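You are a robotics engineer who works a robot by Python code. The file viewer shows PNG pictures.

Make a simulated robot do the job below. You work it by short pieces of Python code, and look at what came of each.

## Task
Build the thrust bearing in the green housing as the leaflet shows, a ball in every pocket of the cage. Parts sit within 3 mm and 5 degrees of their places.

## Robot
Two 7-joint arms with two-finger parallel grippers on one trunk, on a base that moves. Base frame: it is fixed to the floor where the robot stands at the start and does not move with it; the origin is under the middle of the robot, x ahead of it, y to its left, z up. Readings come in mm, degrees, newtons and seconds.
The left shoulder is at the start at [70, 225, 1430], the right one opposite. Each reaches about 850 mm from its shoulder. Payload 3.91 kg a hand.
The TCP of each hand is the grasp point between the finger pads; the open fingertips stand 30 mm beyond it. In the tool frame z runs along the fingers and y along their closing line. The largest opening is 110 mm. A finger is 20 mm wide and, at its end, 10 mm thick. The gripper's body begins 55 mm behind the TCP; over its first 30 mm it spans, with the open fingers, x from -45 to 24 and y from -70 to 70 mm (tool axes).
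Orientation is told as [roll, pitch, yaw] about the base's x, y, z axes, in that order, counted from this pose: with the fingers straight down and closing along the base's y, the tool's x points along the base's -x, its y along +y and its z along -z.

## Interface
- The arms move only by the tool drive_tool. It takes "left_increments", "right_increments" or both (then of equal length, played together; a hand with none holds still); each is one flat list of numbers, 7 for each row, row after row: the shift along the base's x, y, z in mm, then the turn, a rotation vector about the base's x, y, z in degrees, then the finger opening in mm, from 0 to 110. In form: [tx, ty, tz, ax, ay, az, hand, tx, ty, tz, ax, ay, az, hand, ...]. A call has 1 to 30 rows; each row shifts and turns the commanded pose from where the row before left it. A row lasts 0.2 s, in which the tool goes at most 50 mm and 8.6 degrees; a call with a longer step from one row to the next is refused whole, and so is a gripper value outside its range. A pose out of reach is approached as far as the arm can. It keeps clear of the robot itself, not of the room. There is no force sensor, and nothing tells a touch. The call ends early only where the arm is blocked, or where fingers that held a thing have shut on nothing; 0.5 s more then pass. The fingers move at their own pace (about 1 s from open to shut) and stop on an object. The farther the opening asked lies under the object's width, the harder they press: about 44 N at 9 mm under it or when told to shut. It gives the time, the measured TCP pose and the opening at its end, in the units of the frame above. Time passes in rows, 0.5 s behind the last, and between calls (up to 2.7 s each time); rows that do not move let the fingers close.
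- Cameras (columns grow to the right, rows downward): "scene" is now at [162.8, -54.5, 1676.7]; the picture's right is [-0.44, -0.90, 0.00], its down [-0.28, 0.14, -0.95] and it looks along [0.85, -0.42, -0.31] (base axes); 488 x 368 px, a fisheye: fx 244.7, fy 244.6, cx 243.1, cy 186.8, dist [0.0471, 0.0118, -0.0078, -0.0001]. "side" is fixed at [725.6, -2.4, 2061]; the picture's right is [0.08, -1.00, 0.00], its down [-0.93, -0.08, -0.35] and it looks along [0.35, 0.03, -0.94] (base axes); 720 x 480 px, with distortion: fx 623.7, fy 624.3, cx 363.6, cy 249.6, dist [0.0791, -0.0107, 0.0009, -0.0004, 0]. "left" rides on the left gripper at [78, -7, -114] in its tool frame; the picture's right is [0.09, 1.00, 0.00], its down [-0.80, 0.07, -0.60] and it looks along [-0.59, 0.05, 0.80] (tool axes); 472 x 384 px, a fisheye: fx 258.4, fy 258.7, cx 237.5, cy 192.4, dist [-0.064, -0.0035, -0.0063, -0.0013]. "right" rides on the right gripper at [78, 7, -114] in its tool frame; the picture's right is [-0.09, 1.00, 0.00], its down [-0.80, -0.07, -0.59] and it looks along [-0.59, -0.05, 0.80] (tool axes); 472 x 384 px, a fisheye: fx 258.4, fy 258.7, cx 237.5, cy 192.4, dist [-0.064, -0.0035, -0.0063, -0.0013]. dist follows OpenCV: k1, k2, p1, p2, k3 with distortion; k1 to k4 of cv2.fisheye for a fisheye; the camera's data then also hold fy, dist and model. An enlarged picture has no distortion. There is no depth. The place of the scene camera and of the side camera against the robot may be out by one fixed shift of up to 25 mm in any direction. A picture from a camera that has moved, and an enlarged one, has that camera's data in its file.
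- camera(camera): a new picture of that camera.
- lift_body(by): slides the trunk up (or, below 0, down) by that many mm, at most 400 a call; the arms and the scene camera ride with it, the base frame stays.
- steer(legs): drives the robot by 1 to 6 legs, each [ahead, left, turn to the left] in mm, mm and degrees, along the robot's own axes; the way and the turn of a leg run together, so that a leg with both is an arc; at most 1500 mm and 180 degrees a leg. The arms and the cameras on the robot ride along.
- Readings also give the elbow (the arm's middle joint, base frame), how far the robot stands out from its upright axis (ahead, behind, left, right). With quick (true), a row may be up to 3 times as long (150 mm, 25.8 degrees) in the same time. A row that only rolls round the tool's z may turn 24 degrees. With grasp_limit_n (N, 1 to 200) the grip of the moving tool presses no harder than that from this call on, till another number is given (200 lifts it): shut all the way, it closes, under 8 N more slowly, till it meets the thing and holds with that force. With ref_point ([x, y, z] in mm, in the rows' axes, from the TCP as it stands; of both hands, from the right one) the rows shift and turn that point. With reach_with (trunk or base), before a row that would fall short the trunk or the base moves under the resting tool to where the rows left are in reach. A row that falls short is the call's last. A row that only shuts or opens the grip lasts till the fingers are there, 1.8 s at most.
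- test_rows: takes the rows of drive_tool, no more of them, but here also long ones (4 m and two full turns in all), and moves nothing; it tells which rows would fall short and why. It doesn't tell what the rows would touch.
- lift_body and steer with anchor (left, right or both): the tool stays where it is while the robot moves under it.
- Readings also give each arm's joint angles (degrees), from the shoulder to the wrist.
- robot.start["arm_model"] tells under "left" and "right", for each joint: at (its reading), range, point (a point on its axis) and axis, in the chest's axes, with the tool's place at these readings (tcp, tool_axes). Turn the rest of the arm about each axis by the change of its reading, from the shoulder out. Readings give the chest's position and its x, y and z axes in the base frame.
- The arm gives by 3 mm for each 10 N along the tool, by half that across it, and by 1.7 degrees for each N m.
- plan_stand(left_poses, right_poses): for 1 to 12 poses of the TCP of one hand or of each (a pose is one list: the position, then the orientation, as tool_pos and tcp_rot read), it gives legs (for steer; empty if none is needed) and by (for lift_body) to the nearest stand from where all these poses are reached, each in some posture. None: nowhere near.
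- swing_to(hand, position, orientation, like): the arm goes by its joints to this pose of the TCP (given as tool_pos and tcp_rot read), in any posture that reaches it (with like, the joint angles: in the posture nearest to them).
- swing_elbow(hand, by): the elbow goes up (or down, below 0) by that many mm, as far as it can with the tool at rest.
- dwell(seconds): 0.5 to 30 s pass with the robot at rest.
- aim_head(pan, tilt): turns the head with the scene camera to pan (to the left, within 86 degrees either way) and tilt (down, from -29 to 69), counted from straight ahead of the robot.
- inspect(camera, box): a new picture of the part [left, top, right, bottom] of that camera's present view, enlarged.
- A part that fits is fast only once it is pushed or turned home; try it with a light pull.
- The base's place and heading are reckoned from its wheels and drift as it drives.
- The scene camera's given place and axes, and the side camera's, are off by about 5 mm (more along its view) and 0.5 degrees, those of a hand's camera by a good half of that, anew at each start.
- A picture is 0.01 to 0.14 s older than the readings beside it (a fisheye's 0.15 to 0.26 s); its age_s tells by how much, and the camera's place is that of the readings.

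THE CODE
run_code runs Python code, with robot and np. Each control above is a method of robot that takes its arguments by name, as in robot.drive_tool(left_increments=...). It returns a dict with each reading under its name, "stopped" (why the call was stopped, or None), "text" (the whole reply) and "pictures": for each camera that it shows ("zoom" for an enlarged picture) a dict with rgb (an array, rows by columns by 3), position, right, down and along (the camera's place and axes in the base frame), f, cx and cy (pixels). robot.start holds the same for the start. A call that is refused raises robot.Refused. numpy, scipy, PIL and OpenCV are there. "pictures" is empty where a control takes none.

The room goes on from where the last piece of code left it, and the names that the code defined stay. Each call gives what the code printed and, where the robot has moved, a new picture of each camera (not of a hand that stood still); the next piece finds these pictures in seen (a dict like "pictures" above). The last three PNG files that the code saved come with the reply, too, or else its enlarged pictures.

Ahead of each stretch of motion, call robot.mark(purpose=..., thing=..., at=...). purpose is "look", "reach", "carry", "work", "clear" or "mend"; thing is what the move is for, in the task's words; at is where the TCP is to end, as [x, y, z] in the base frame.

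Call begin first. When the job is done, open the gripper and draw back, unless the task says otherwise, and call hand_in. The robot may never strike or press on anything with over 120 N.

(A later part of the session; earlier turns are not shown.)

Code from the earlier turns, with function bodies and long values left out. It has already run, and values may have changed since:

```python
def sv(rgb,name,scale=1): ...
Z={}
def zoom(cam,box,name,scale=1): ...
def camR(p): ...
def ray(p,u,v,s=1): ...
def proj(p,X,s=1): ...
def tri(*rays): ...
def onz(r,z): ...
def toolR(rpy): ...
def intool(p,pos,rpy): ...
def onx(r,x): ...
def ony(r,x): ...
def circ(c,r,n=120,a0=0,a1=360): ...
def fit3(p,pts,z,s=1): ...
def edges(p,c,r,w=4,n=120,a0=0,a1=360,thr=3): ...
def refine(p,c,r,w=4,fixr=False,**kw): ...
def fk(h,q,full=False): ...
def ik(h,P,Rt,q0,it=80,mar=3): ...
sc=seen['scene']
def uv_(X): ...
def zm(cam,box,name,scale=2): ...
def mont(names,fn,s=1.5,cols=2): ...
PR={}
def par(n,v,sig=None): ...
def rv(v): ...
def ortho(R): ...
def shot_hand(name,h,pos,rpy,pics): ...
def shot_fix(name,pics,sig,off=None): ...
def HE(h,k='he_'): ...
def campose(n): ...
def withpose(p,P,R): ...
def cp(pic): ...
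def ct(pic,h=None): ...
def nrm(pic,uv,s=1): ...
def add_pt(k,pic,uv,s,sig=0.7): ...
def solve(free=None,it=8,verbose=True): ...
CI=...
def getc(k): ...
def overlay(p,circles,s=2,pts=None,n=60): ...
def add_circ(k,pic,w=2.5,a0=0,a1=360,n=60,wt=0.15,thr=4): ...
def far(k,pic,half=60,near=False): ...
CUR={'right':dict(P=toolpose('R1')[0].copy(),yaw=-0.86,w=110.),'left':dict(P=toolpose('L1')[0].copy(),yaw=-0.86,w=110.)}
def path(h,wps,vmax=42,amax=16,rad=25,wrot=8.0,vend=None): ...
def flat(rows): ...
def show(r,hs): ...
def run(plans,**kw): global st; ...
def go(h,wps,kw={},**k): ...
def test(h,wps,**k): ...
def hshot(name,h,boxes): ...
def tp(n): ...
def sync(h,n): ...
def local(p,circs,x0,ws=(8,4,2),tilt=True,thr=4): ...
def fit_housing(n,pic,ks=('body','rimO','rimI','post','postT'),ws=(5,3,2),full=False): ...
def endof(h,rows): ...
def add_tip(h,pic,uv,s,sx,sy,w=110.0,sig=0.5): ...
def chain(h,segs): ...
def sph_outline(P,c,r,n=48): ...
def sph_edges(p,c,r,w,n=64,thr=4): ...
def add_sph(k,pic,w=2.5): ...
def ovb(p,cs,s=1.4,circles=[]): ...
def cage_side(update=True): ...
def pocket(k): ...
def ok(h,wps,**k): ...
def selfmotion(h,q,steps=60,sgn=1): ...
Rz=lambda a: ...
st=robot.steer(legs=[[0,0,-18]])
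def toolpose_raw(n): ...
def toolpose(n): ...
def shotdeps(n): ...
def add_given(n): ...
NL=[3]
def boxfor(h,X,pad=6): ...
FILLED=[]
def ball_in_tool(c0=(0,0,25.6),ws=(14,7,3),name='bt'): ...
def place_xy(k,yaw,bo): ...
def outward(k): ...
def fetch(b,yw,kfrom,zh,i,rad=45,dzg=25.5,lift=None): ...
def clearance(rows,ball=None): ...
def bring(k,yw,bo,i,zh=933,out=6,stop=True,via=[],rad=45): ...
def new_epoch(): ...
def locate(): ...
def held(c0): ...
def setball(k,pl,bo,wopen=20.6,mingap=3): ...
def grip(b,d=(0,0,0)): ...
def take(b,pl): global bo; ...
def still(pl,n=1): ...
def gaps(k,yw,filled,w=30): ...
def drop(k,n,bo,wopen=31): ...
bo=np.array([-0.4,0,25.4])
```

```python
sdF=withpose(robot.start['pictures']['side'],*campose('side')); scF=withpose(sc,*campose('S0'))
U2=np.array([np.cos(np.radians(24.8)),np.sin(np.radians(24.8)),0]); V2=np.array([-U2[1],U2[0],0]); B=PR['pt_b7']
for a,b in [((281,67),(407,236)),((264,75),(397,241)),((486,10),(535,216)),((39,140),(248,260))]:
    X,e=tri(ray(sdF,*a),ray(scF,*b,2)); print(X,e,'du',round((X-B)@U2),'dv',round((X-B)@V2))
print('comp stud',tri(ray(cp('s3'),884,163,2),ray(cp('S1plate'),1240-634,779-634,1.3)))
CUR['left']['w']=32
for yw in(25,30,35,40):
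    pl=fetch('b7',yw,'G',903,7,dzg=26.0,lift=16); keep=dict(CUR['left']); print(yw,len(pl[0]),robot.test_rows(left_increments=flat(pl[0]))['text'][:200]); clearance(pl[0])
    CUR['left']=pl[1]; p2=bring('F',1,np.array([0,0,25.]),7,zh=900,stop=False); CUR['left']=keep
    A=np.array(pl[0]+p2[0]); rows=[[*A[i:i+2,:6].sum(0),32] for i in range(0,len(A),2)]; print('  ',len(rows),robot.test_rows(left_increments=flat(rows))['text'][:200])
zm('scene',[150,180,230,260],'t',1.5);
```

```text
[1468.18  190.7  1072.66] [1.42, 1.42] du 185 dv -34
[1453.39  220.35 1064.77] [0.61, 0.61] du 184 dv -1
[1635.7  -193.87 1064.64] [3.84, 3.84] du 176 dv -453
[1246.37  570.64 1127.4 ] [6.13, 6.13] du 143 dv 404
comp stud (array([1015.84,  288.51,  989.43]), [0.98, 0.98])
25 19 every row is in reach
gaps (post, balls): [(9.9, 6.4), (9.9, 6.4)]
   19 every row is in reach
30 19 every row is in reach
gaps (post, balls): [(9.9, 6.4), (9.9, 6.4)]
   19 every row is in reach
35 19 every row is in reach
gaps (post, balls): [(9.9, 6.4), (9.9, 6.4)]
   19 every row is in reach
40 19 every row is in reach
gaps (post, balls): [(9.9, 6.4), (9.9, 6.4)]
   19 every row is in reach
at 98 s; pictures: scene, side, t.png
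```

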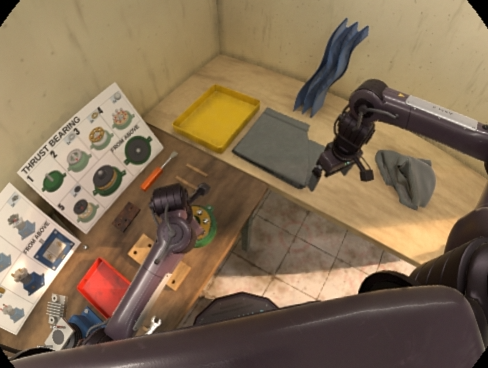

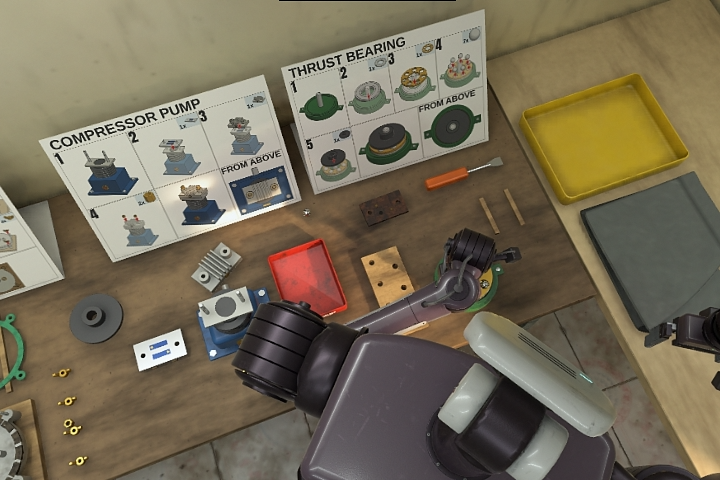

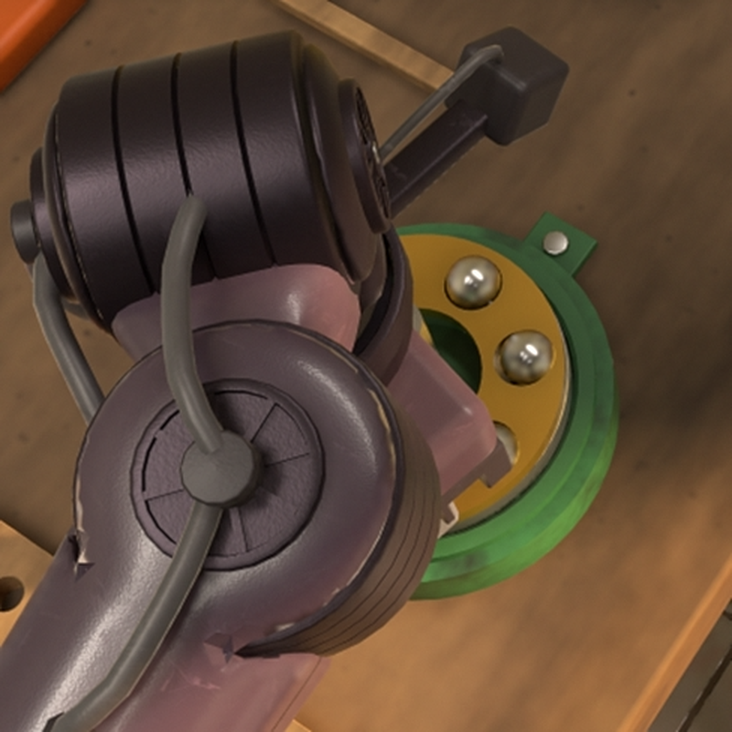

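```python
p0=CUR['left']['P']; robot.mark(purpose="clear",thing="ball 6",at=[float(p0[0]),float(p0[1]),float(p0[2]+80)])
z0=st['chest position'][2]; st=robot.lift_body(by=80); CUR['left']['P']=p0+[0,0,80]; show(st,['left'])
new_epoch(); n,im=locate(); sync('left',n); CUR['left']['w']=32
B=PR['pt_b7']; robot.mark(purpose="reach",thing="ball 7",at=[float(B[0]),float(B[1]),835.5])
pl=still(path('left',[(*B[:2],915,25,32),(*B[:2],B[2]+26.2,25,32)],rad=50,vmax=38,amax=14,vend=7))
im.save('m2.png'); take('b7',pl)
```

```text
t 99.1 stopped None chest [745.3, -105.2, 1400.4]
left [1126.5, -181.2, 949.6] [0.2, 0.1, 100.4] w 31.3 q [3.7, 6.5, -42.1, 100.4, 41.1, -101.3, 120.5] elb [917.7, 100.7, 1102.2] | aim [1126.79 -181.51  950.92] 100.3
L21 [1126.62 -181.47  949.39] [  0.22  -0.01 100.26] cage [1157.49 -204.93] [194.03] {'body': 0.3, 'rimO': 0.4, 'post': 0.4, 'postT': 0.4, 'c2O': 0.4, 'c2I': 0.3, 'q5': 0.4}
gaps (post, balls): [(32.9, 68.4), (32.9, 68.4)]
t 102.8 stopped None chest [743.9, -104.0, 1400.6]
left [1287.9, 145.3, 837.7] [-0.1, 0.1, 25.0] w 31.3 q [6.1, 3.3, 26.9, 74.0, -2.0, -80.8, 18.6] elb [934.2, 94.9, 1104.9] | aim [1285.96  143.81  835.5 ] 25.0
ball in tool [-1.21  0.39 25.5 ] r 9.41 res 0.088
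t 104.4 stopped None chest [743.9, -104.0, 1400.6]
left [1288.2, 144.8, 837.9] [0.3, 0.2, 25.0] w 17.5 q [6.1, 3.5, 26.5, 73.9, -1.8, -81.0, 18.8] elb [933.4, 97.7, 1106.6] | aim [1285.96  143.81  835.5 ] 25.0
held ball [ 2.81 -0.49 21.72] res 0.077
cage by side camera [1157.44 -204.98  839.7 ] 194.1 0.08
at 104 s; pictures: scene, right, left, side, m2.png, m1.png
```

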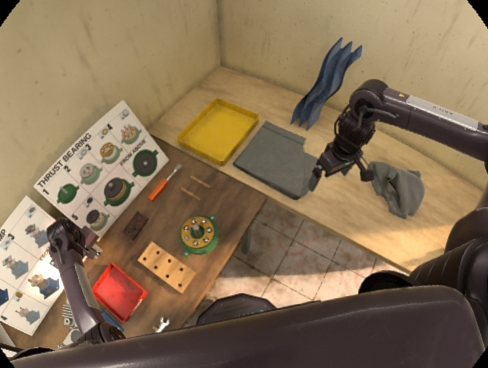

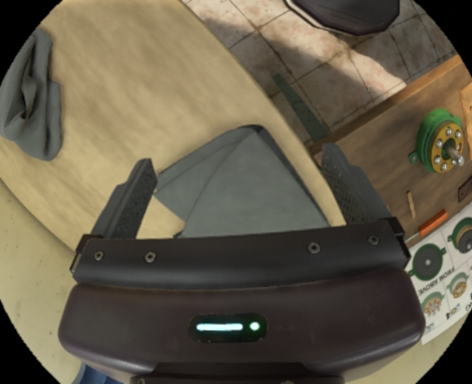

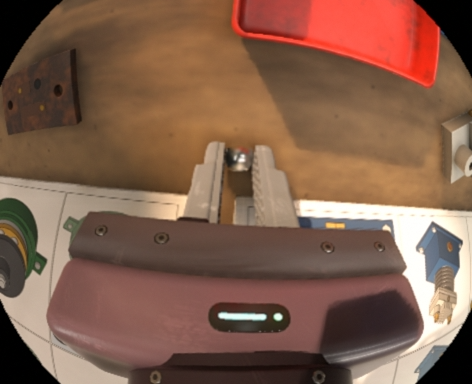

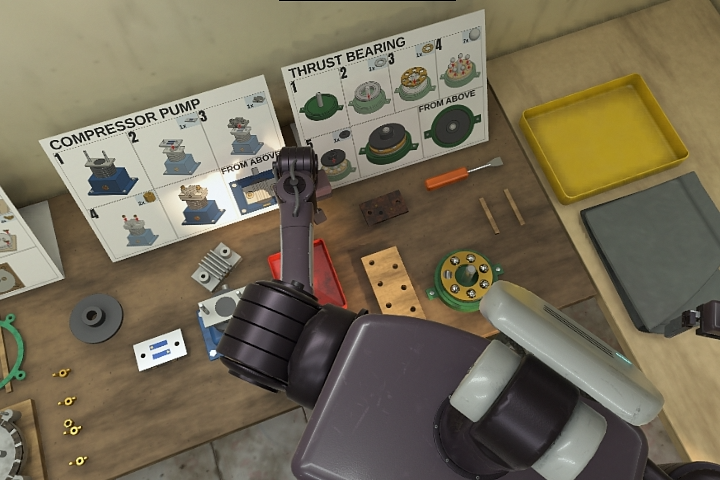

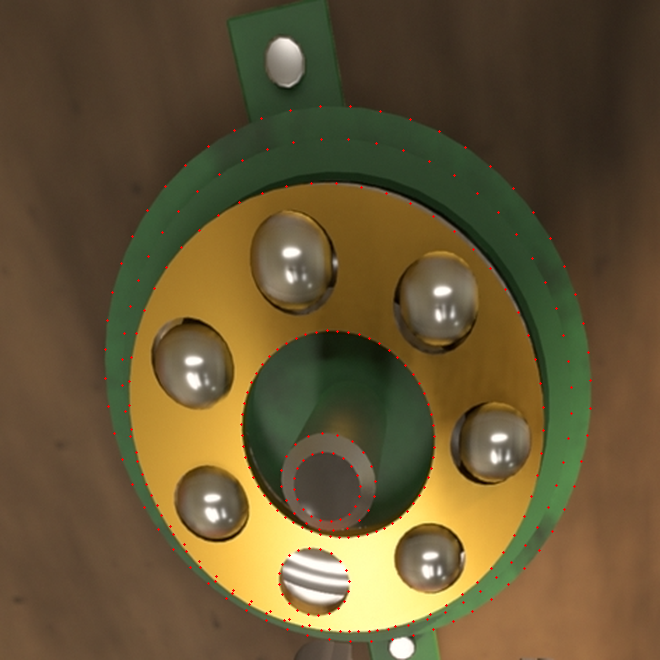

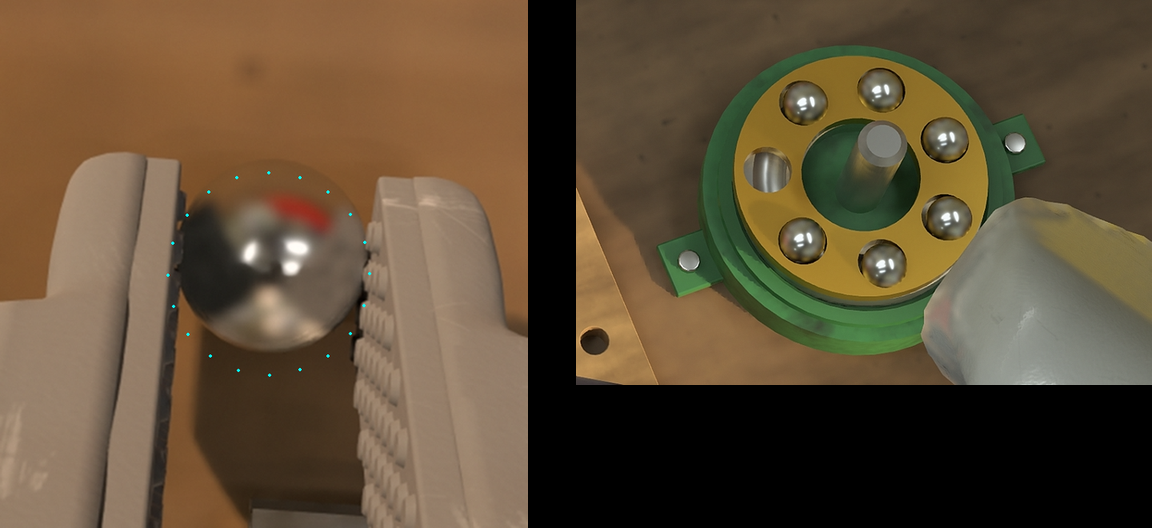

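```python
for z in(27,28.5,30):
    c0=onz(ray(ct('bt'),272,255,1.12),z); c,im=ball_in_tool(c0,ws=(5,3,2))
print(np.array(Z['bt']['position'])-toolR(st['left_tcp_rot'])@HE('left','hg_')[0])
im.save('m1.png')
```

```text
ball in tool [ 1.92 -0.17 27.  ] r 9.3 res 0.052
ball in tool [ 1.11 -0.1  28.5 ] r 9.4 res 0.053
ball in tool [ 0.28 -0.01 30.  ] r 9.48 res 0.052
[1286.73  144.15  838.06]
at 104 s; pictures: m1.png
```

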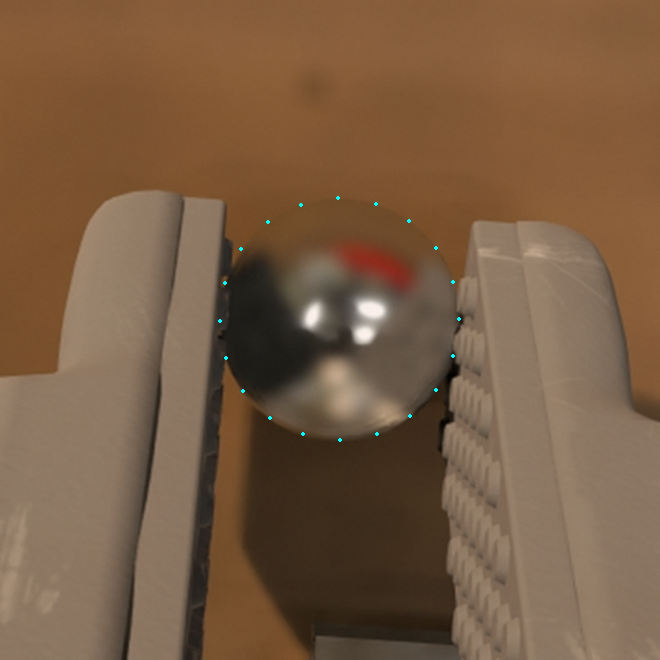

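```python
robot.mark(purpose="mend",thing="ball 7, gripped too shallow",at=[1286.,143.8,834.5])
rows=[[0]*6+[31],[-0.4,-0.2,-2,0,0,0,31],[0,0,-1.3,0,0,0,31],[0]*6+[31],[0]*6+[13],[0]*6+[13]]
run({'left':(rows,endof('left',rows))})
c,im=ball_in_tool((0.8,0,25.3),ws=(12,6,3)); print(np.array(Z['bt']['position'])-toolR(st['left_tcp_rot'])@HE('left','hg_')[0]); im.save('m1.png')
```

```text
t 107.2 stopped None chest [743.8, -104.1, 1400.6]
left [1285.9, 142.9, 834.0] [0.2, -0.3, 25.1] w 17.5 q [5.9, 3.4, 26.3, 73.5, -1.7, -80.1, 18.9] elb [933.8, 99.2, 1104.4] | aim [1285.56  143.61  832.2 ] 25.0
ball in tool [-0.61 -0.09 25.3 ] r 9.44 res 0.07
[1286.65  143.11  834.73]
at 107 s; pictures: scene, left, side, m1.png
```

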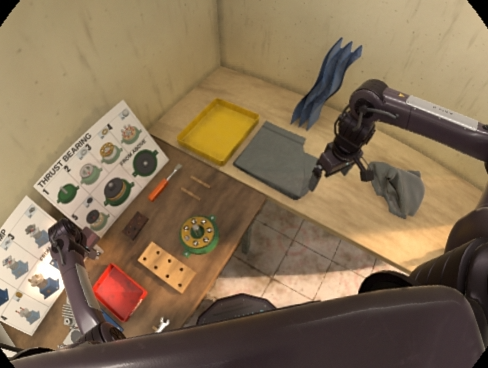

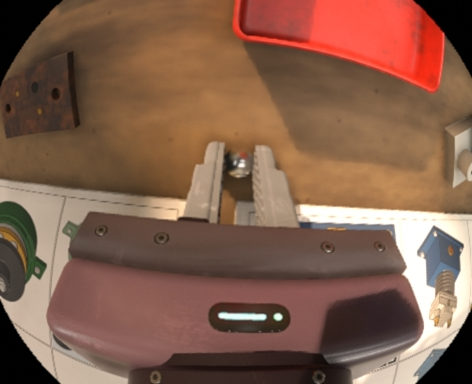

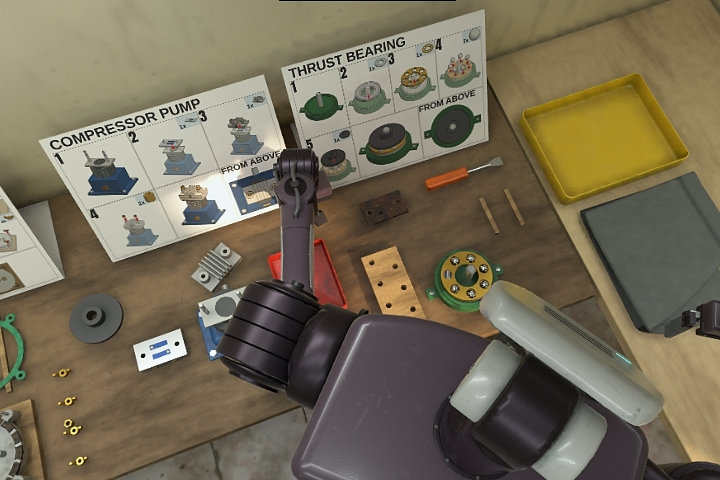

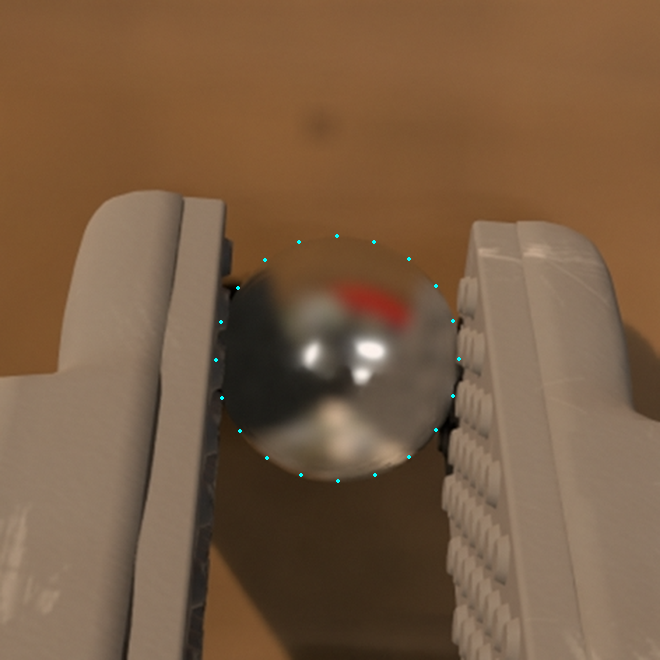

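```python
bo=np.array([-0.6,0,25.2]); CUR['left']['P']=np.array([1286.2,143.4,834.0]); CUR['left']['yaw']=25.
pl=still(bring('F',1,bo,7,zh=900,out=10,stop=False,rad=40))
t=robot.test_rows(left_increments=flat(pl[0]))['text']; print(t)
if clearance(pl[0],bo)>3 and t.startswith('every'):
    run({'left':pl}); new_epoch(); n,im3=locate(); bo,im4=held(bo); P,R=toolpose(n); print('ball - pocket',P+R@bo-pocket('F')); mont([im3,im4],'m1.png',1)
```

```text
every row is in reach
gaps (post, balls): [(7.2, 12.7), (7.2, 12.7)]
t 111.2 stopped None chest [744.9, -104.5, 1401.0]
left [1155.6, -163.8, 878.2] [0.1, 0.1, 1.1] w 17.5 q [-1.4, 0.5, -24.7, 89.8, 4.7, -88.3, 39.7] elb [887.0, 81.7, 1099.7] | aim [1156.09 -165.96  879.94] 1.0
L22 [1156.27 -165.04  879.4 ] [0.12 0.07 0.91] cage [1157.45 -204.86] [194.05] {'body': 0.4, 'rimO': 0.6, 'post': 0.4, 'postT': 0.5, 'c2O': 0.4, 'c2I': 0.4, 'q5': 0.5}
held ball [-0.54 -0.02 24.87] res 0.067
ball - pocket [ 0.15  0.88 14.59]
at 111 s; pictures: scene, left, side, m1.png
```

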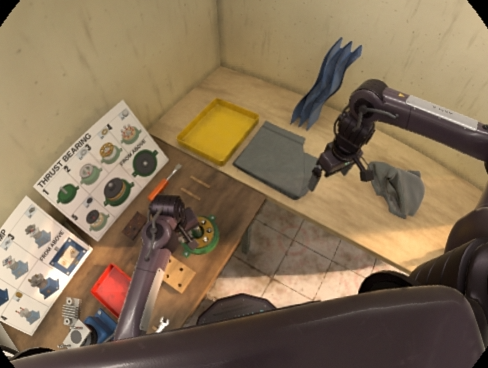

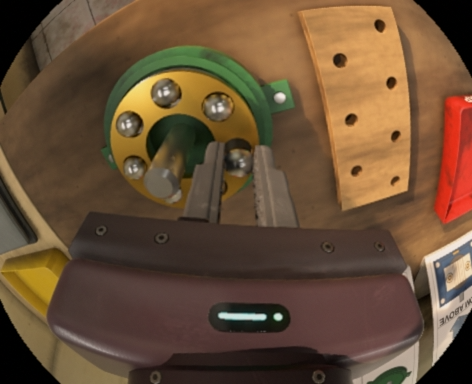

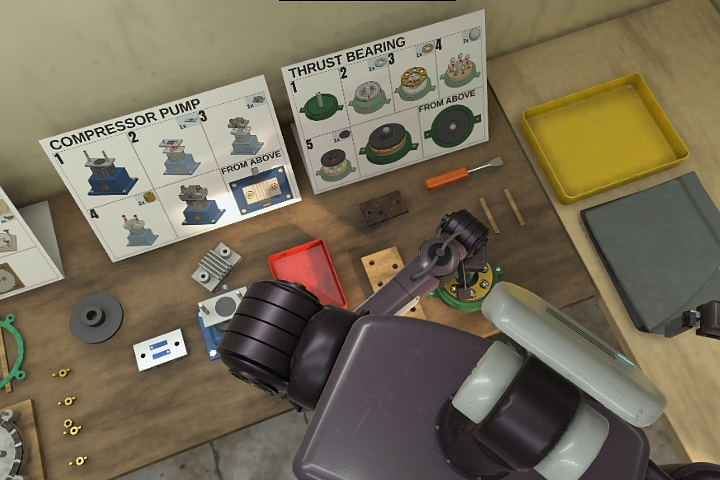

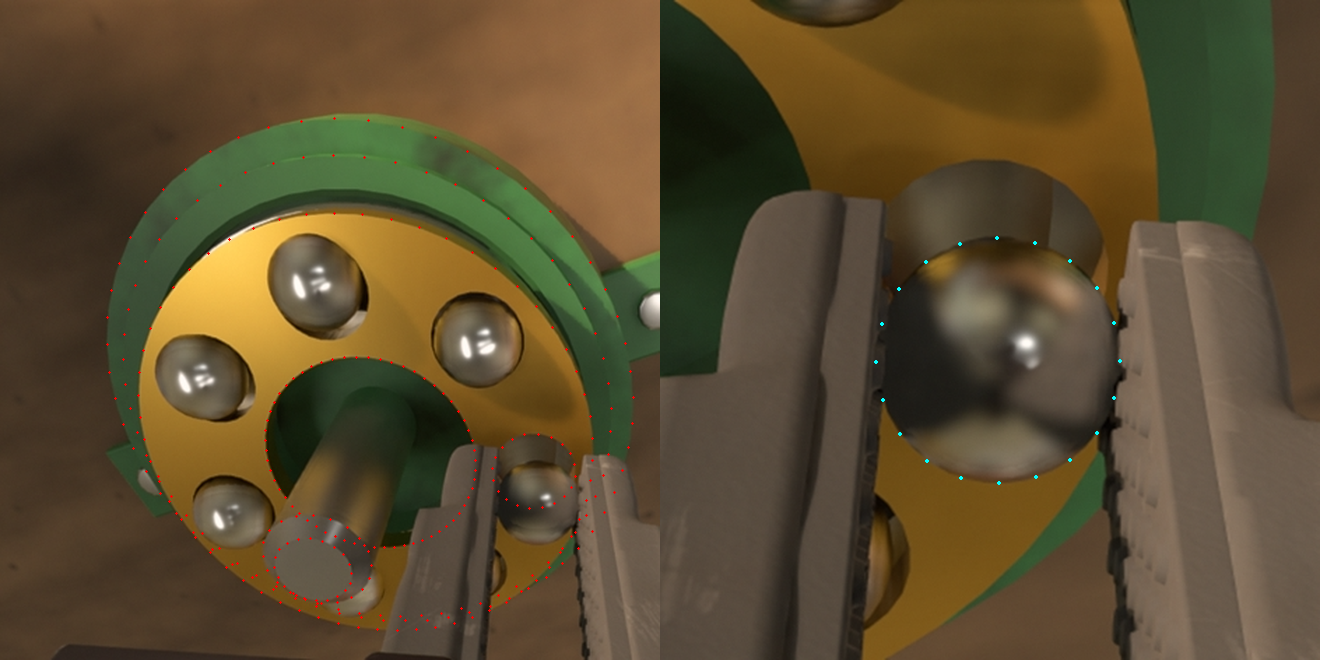

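```python
sync('left',n); dz=-7.8
rows=[[-0.1,-0.3,dz*.35,0,0,0,13],[0,0,dz*.35,0,0,0,13],[0,0,dz*.2,0,0,0,13],[0,0,dz*.1,0,0,0,13],[0]*6+[13]]+[[0]*6+[21]]*3
run({'left':(rows,endof('left',rows))}); FILLED.append('F'); new_epoch()
n,im=locate(); P,R=toolpose(n); print('release point - pocket',P+R@bo-pocket('F'),'cage - post',PR['c_cage2']-PR['c_h'])
zm('left',[198,120,278,200],'bt',0); p=withpose(Z['bt'],*campose(n))
mont([im,overlay(p,[],1.4,pts=sph_outline(np.array(p['position']),pocket('F')-[0,0,1],9.47,20))],'m1.png',1)
```

```text
t 113.7 stopped None chest [744.9, -104.6, 1401.0]
left [1155.2, -165.0, 871.7] [0.4, 0.3, 1.1] w 22.1 q [-1.1, 0.4, -24.8, 88.4, 4.8, -87.4, 39.8] elb [887.9, 78.0, 1100.4] | aim [1156.17 -165.34  871.6 ] 0.9
L23 [1155.79 -165.94  871.75] [0.35 0.23 0.95] cage [1157.44 -204.85] [194.05] {'body': 0.4, 'rimO': 0.4, 'post': 0.5, 'postT': 0.4, 'c2O': 0.3, 'c2I': 0.4}
release point - pocket [-0.39  0.09  6.94] cage - post [1.32 1.78]
at 114 s; pictures: scene, left, side, m1.png
```

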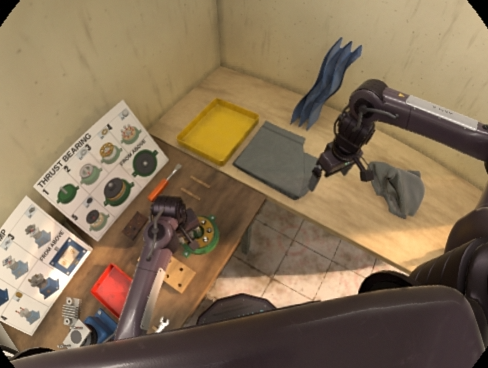

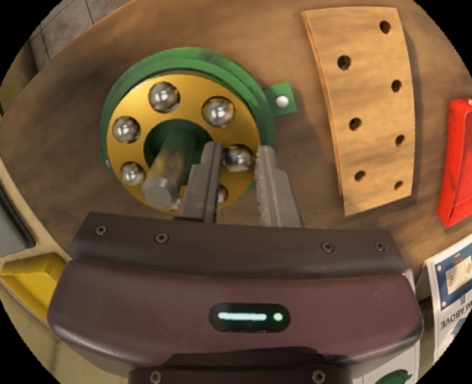

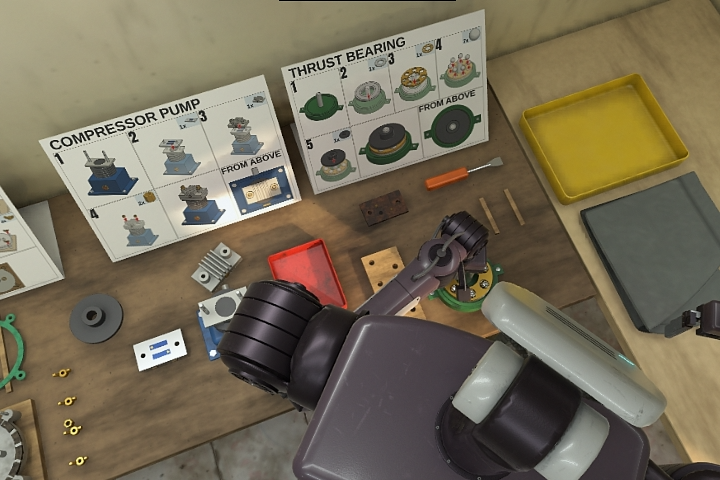

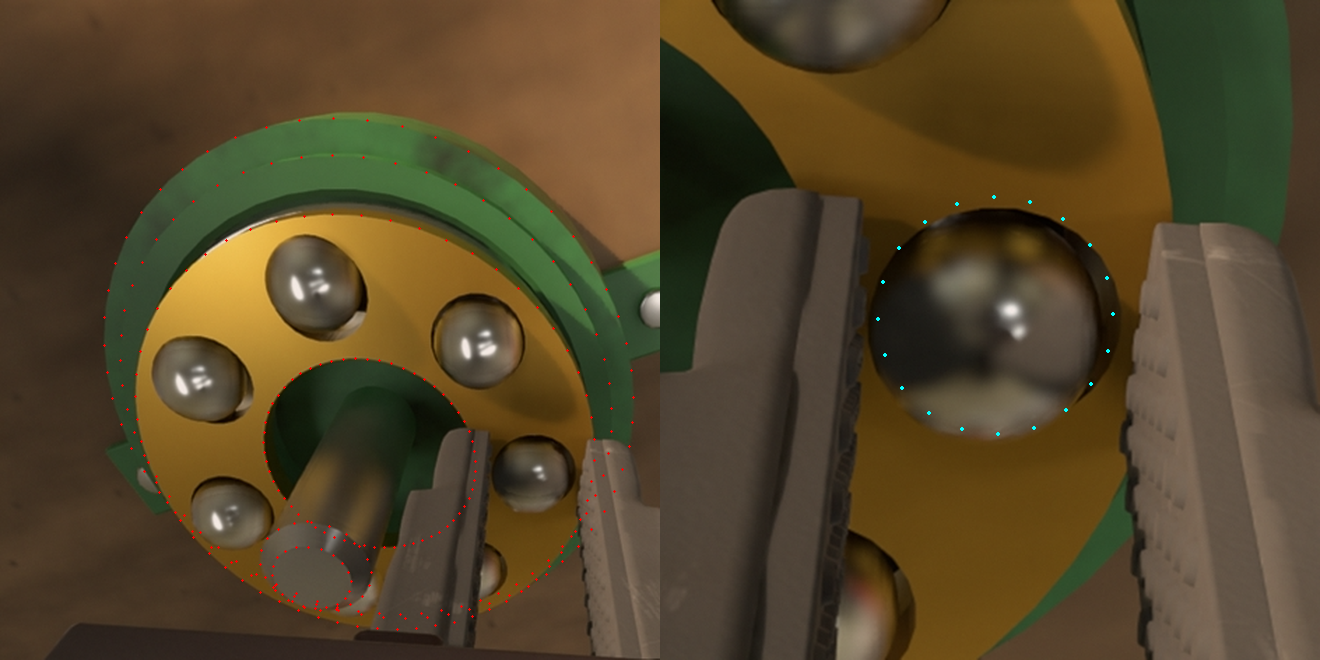

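```python
sync('left',n); p0=CUR['left']['P']
robot.mark(purpose="work",thing="cage, nudged to the centre",at=[float(p0[0]),float(p0[1]-4.2),float(p0[2]-0.5)])
rows=[[0,-1.8,-0.5,0,0,0,21],[0,-1.4,0,0,0,0,21],[0,-1.0,0,0,0,0,21],[0]*6+[21]]
run({'left':(rows,endof('left',rows))}); PR['c_cage2'][1]-=1.0; new_epoch()
n,im=locate(); print('cage - post',PR['c_cage2']-PR['c_h']); im.save('m1.png')
```

```text
t 114.6 stopped None chest [744.8, -104.3, 1401.0]
left [1155.1, -169.5, 870.1] [0.4, 0.1, 1.1] w 22.2 q [-0.6, 0.1, -25.2, 87.6, 5.0, -87.2, 40.1] elb [890.3, 79.1, 1099.6] | aim [1155.79 -170.14  871.25] 1.0
L24 [1155.77 -169.24  870.44] [0.4  0.18 0.93] cage [1157.57 -205.37] [194.05] {'body': 0.3, 'rimO': 0.4, 'post': 0.5, 'postT': 0.4, 'c2O': 0.4, 'c2I': 0.4}
cage - post [1.44 1.27]
at 115 s; pictures: scene, left, side, m1.png
```

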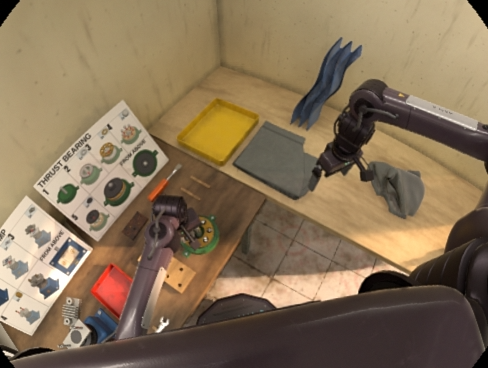

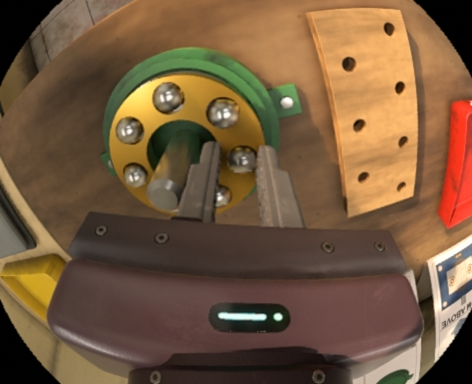

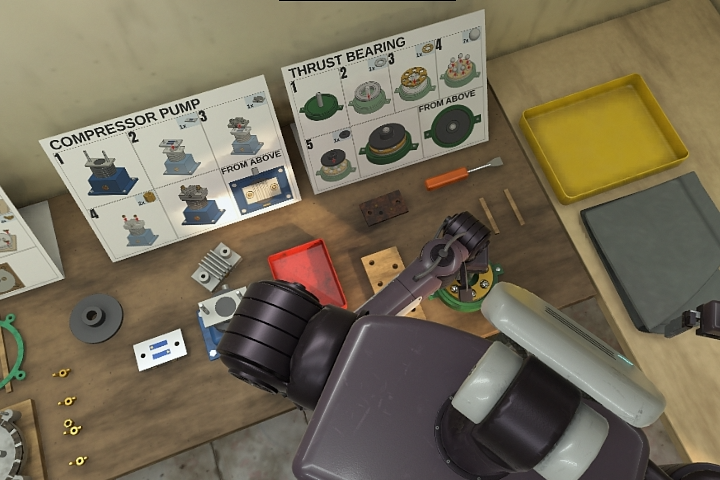

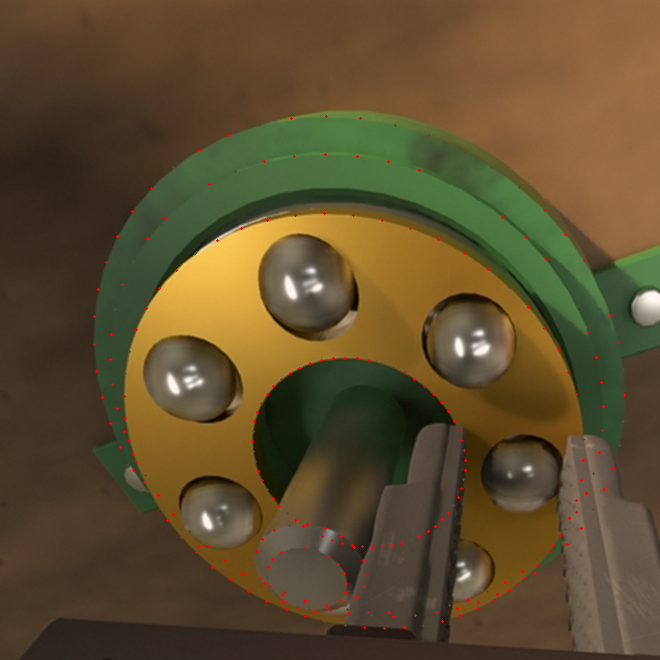

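```python
rows=[[0,-0.3,-1.0,0,0,0,21],[-1.2,-0.4,0,0,0,0,21],[-1.1,-0.3,0,0,0,0,21],[0]*6+[21]]
run({'left':(rows,endof('left',rows))}); PR['c_cage2'][:]-=[0.5,0.6]; new_epoch()
n,im=locate(); print('cage - post',PR['c_cage2']-PR['c_h']); im.save('m1.png')
# top plate: sizes from the fixed cameras
par('c_pl',PR['pt_plate'][:2]); par('z_pl',807); par('z_hub',830); par('r_pl',52); par('r_hub',20); par('r_bore',10.5)
CI['plO']=('c_pl','z_pl','r_pl');CI['hubO']=('c_pl','z_hub','r_hub');CI['bore']=('c_pl','z_hub','r_bore')
print(PR['pt_plate'])
mont([overlay(cp(p),[getc(k) for k in('plO','hubO','bore')],1.2) for p in('p1','s3','S1plate')],'m2.png',1,2)
```

```text
t 115.5 stopped None chest [745.1, -104.1, 1401.0]
left [1154.6, -170.2, 870.8] [0.4, 0.1, 1.1] w 22.1 q [-0.7, 0.2, -25.6, 87.7, 5.1, -87.1, 40.3] elb [889.0, 76.4, 1098.9] | aim [1153.49 -171.14  870.25] 1.0
L25 [1154.82 -170.35  870.42] [0.37 0.1  0.96] cage [1157.32 -206.48] [194.05] {'body': 0.5, 'rimO': 0.5, 'post': 0.5, 'postT': 0.5, 'c2O': 0.4, 'c2I': 0.4}
cage - post [1.2  0.16]
[1020.36  546.86  830.62]
at 116 s; pictures: scene, side, m1.png, m2.png
```

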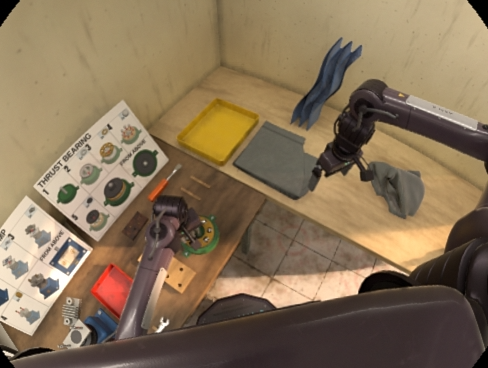

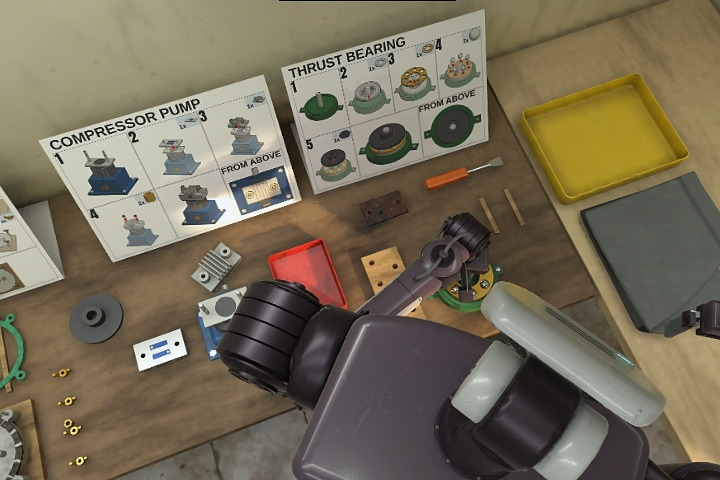

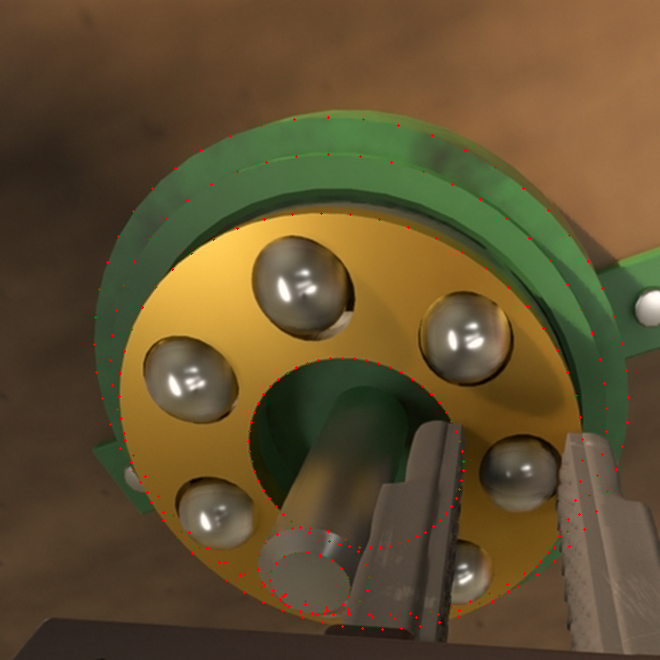

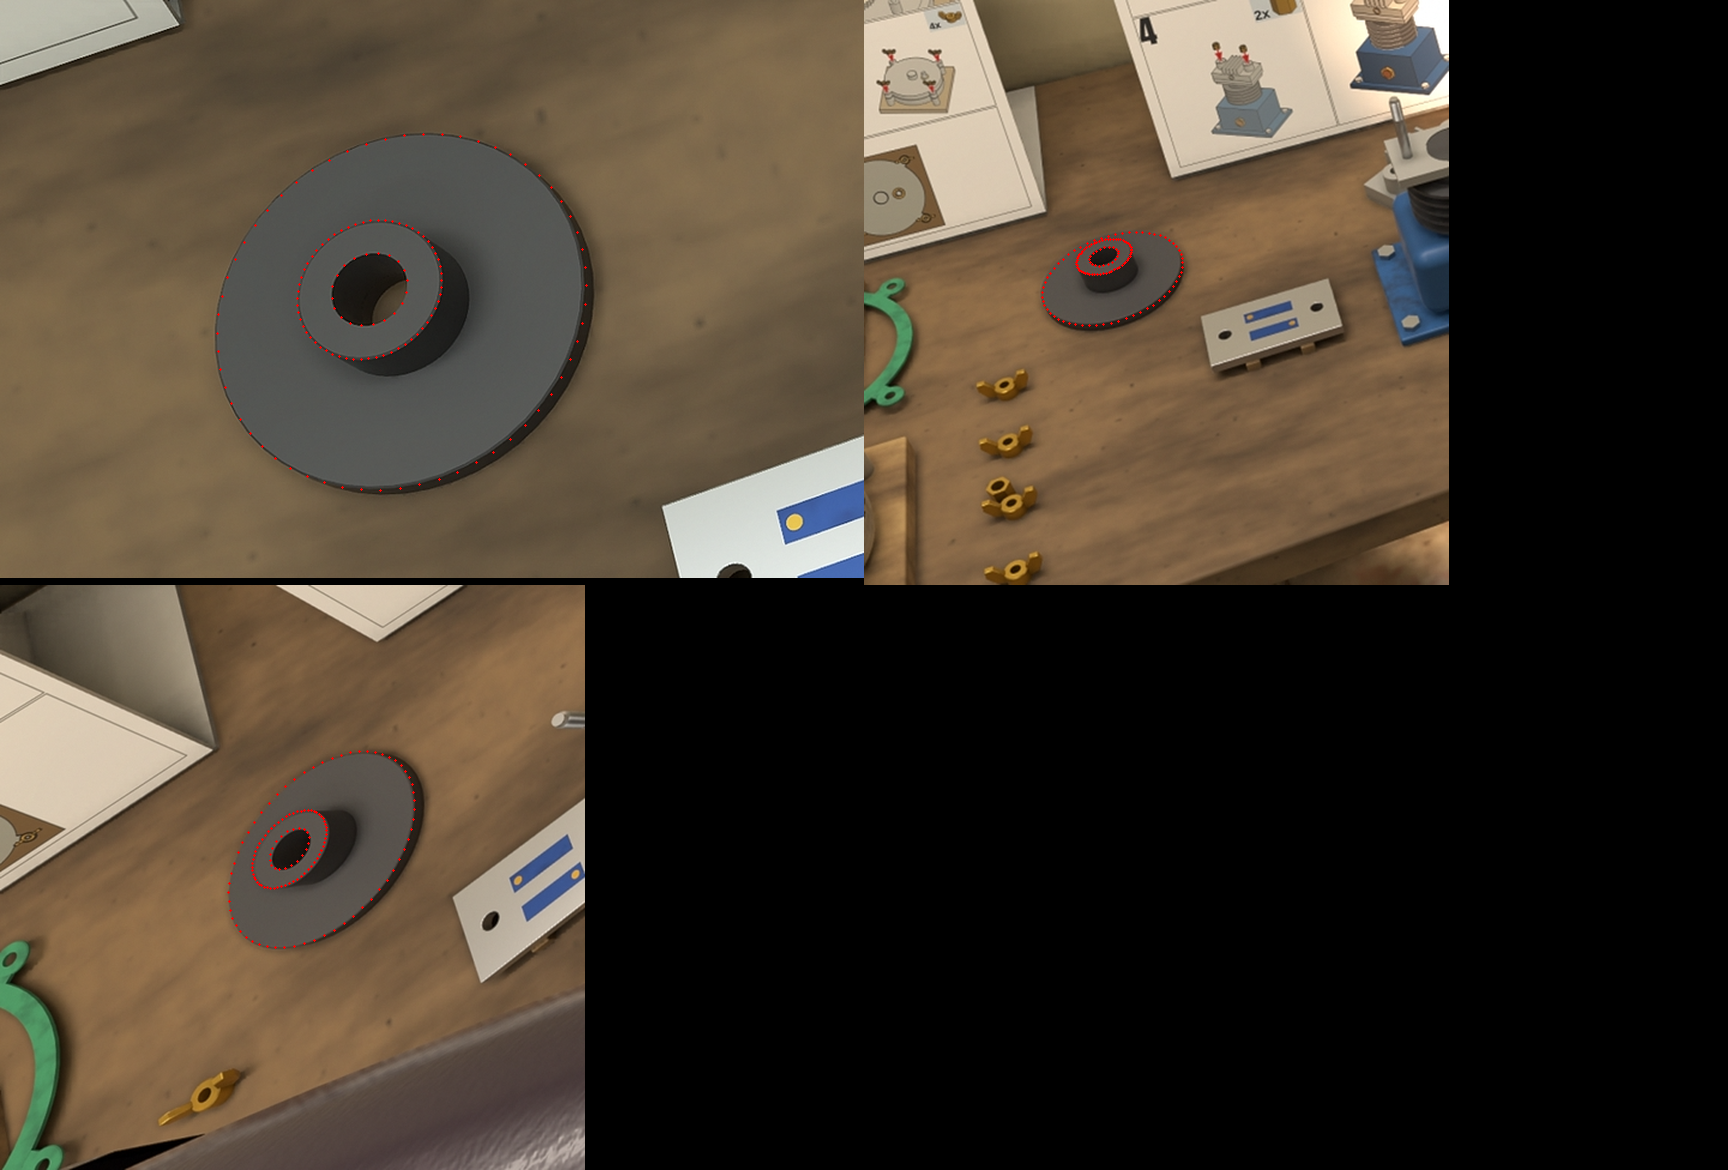

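```python
PR['z_pl'][0]=808
for w in(3,2):
    for pic in('p1','s3','S1plate'):
        for k in('plO','hubO','bore'): add_circ(k,pic,w,n=120)
    sg=solve(['c_pl','z_pl','z_hub','r_pl','r_hub','r_bore'],it=4)
print({k:PR[k] for k in sg})
cpl=PR['c_pl'].copy(); p0=CUR['left']['P'].copy()
lift=[[0.5,0.5,3,0,0,0,21],[0.4,1.5,7,-0.2,0,0,21],[0,3,12,0,0,0,21]]
keep=dict(CUR['left']); CUR['left']=endof('left',lift); q0=CUR['left']['P']
rows,end=path('left',[(q0[0]+3,q0[1]+20,935,3,21),(1215,120,985,45,56),(1170,350,985,80,56),(*cpl,950,110,56),(*cpl,875,110,56)],rad=[25,100,100,45],vmax=47,amax=40,vend=12)
CUR['left']=keep; pl=(lift+rows,end); print(len(pl[0])); clearance(pl[0])
print(robot.test_rows(left_increments=flat(pl[0]))['text'])
print(p0+np.cumsum(np.array(pl[0])[:,:3],0))
```

```text
cost 130.1 step 0.01
cost 94.0 step 0.004
{'c_pl': array([1020.05,  546.79]), 'z_pl': array([809.17]), 'z_hub': array([830.15]), 'r_pl': array([51.79]), 'r_hub': array([19.59]), 'r_bore': array([10.4])}
24
gaps (post, balls): [(0.0, -2.0), (0.0, -2.0)]
every row is in reach
[[1153.99 -170.64  873.25]
 [1154.39 -169.14  880.25]
 [1154.39 -166.14  892.25]
 [1155.74 -157.15  911.46]
 [1162.28 -123.59  939.18]
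 [1171.92  -79.04  947.61]
 [1181.56  -34.47  955.98]
 [1191.21   10.09  964.35]
 [1199.81   54.93  972.27]
 [1204.34  100.63  978.41]
 [1204.48  146.77  982.59]
 [1200.01  192.85  984.66]
 [1191.82  238.46  985.  ]
 [1181.71  283.68  984.6 ]
 [1167.08  327.6   982.71]
 [1147.85  369.61  979.25]
 [1124.06  409.04  974.2 ]
 [1096.83  446.02  967.92]
 [1069.02  482.53  961.43]
 [1041.26  518.96  954.4 ]
 [1021.94  544.3   930.07]
 [1020.05  546.79  900.3 ]
 [1020.05  546.79  881.83]
 [1020.05  546.79  875.  ]]
at 116 s; pictures: scene, side
```

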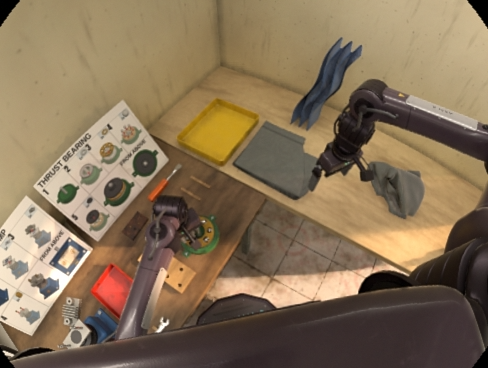

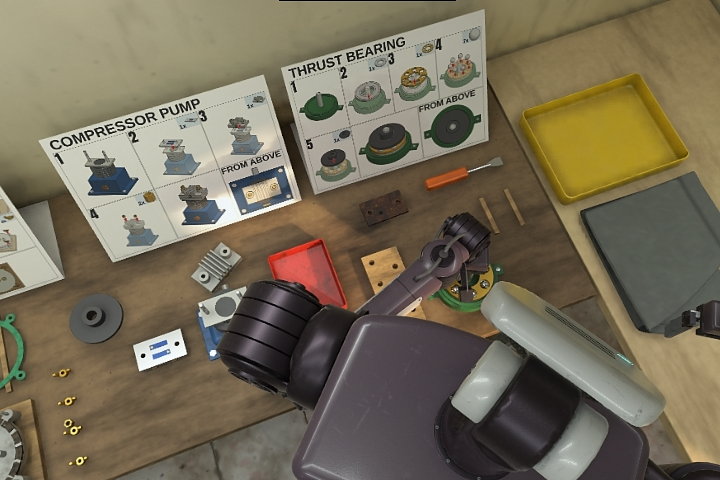

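```python
pl[0][0][:3]=[0.8,1.2,2.5]; pl[0][1][:3]=[0.1,0.8,7.5]
robot.mark(purpose="reach",thing="top plate",at=[*map(float,cpl),843.])
run({'left':still(pl)})
NL[0]+=1; n='L%d'%NL[0]; hshot(n,'left',{'p':[150,50,330,220]}); solve(['s_'+n],it=2,verbose=False)
PLATE=[((0,0,0),19.6),((0,0,0),10.45),((0,0,-21),51.8)]
x,m,im=local(cp(n+'p'),PLATE,[*cpl,830,0,0,0],ws=(10,5,2),tilt=False); print(x,m,tp(n)); im.save('m1.png')
c,a,sn=cage_side(); print(c[:2]-PR['c_h']); sv(Z[sn]['rgb'],'m2.png',1.3)
```

```text
t 121.4 stopped None chest [745.8, -100.8, 1400.3]
left [1019.8, 546.7, 875.3] [-0.1, 0.3, 109.9] w 54.0 q [2.3, 21.4, 91.2, 61.9, 19.4, -83.0, 18.4] elb [928.1, 204.6, 1130.6] | aim [1020.05  546.79  875.  ] 110.0
[1022.24  546.53  828.29   -0.     -0.     -0.01] 0.11307660552612475 (array([1022.41,  546.79,  875.51]), array([ -0.08,   0.31, 109.81]))
cage by side camera [1157.26 -206.7   839.7 ] 194.31 0.08
[ 1.14 -0.06]
at 121 s; pictures: scene, left, side, m1.png, m2.png
```

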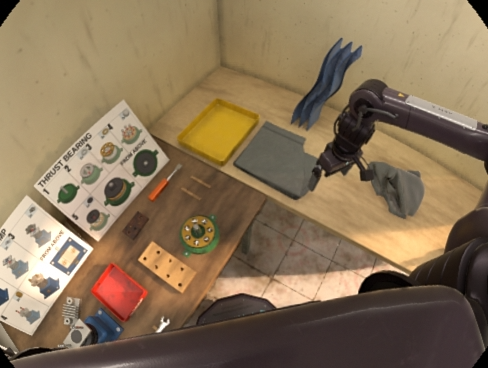

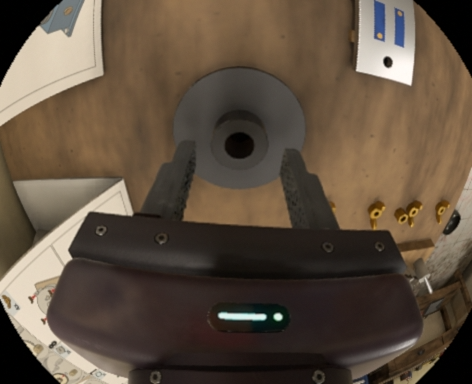

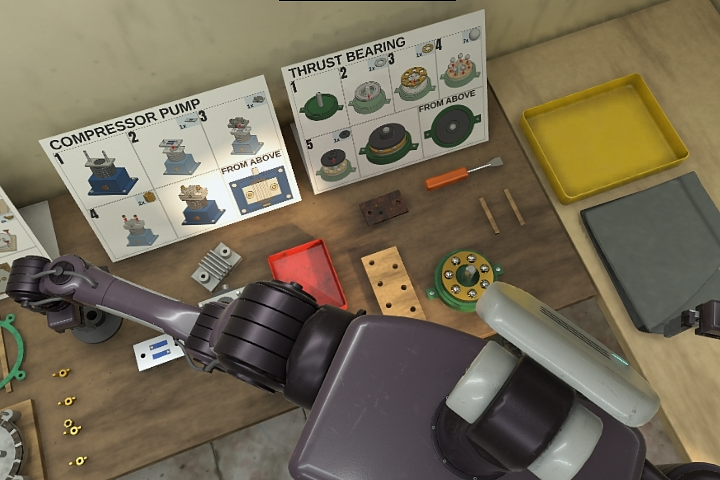

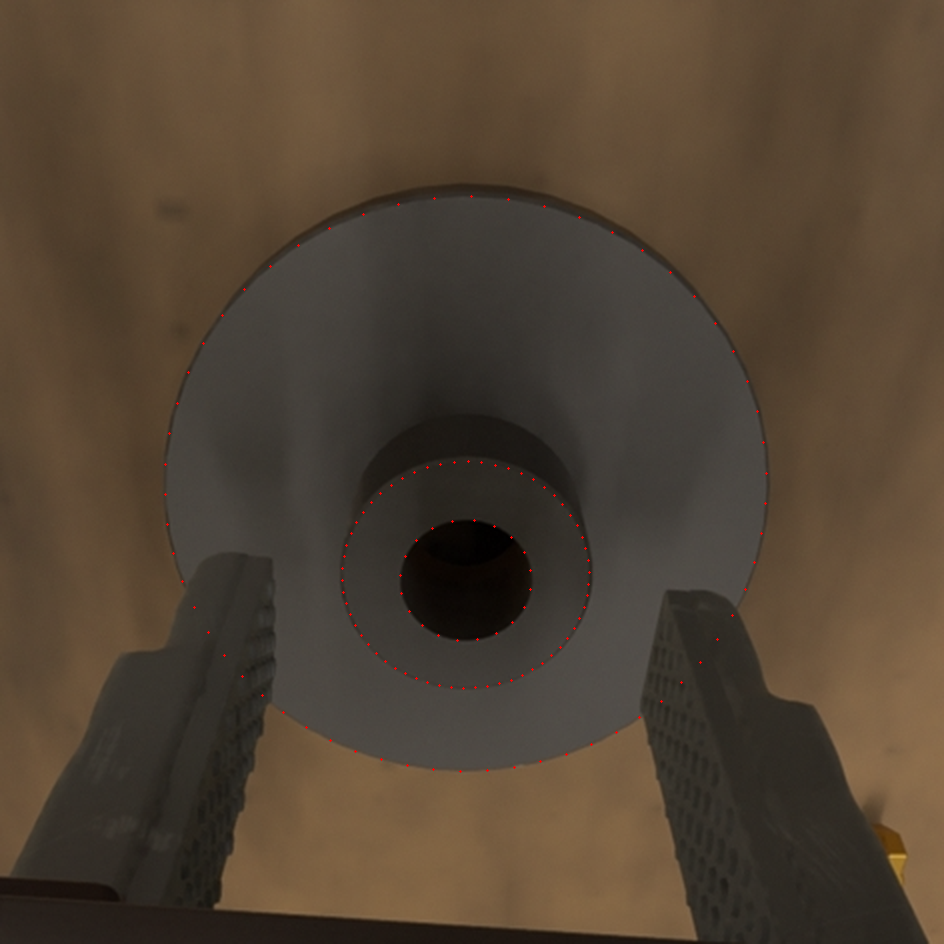

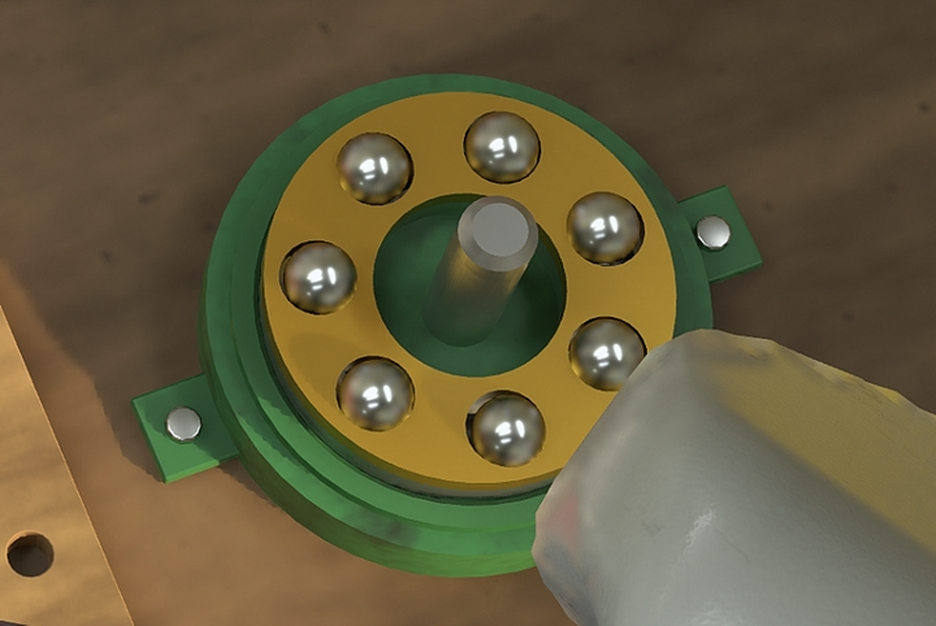

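```python
sync('left',n); p0=CUR['left']['P']
rows,end=path('left',[(p0[0],p0[1]-0.6,843,CUR['left']['yaw'],56)],amax=10); rows[0][4]=-0.25
rows+=[[0]*6+[56],[0]*6+[28],[0]*6+[28]]; end['w']=28
run({'left':(rows,end)},grasp_limit_n=45)
zm('left',[140,60,340,230],'t',0)
PLT=[((0,0,0),19.7),((0,0,0),10.45),((0,0,21.5),51.8)]
xp,m,im=local(ct('t'),PLT,[0,0,13.5,0,0,0],ws=(8,4,2)); print(xp,m); im.save('m1.png')
```

```text
t 123.6 stopped None chest [745.9, -100.8, 1400.3]
left [1020.6, 546.8, 843.3] [-0.3, 0.0, 110.0] w 39.4 q [3.3, 23.2, 93.0, 54.2, 17.8, -76.4, 18.6] elb [937.5, 214.1, 1131.1] | aim [1022.41  546.19  843.  ] 109.8
[ 0.5  -0.11 12.59 -0.23 -0.33 -0.  ] 0.09246012872703702
at 124 s; pictures: scene, left, side, m1.png
```

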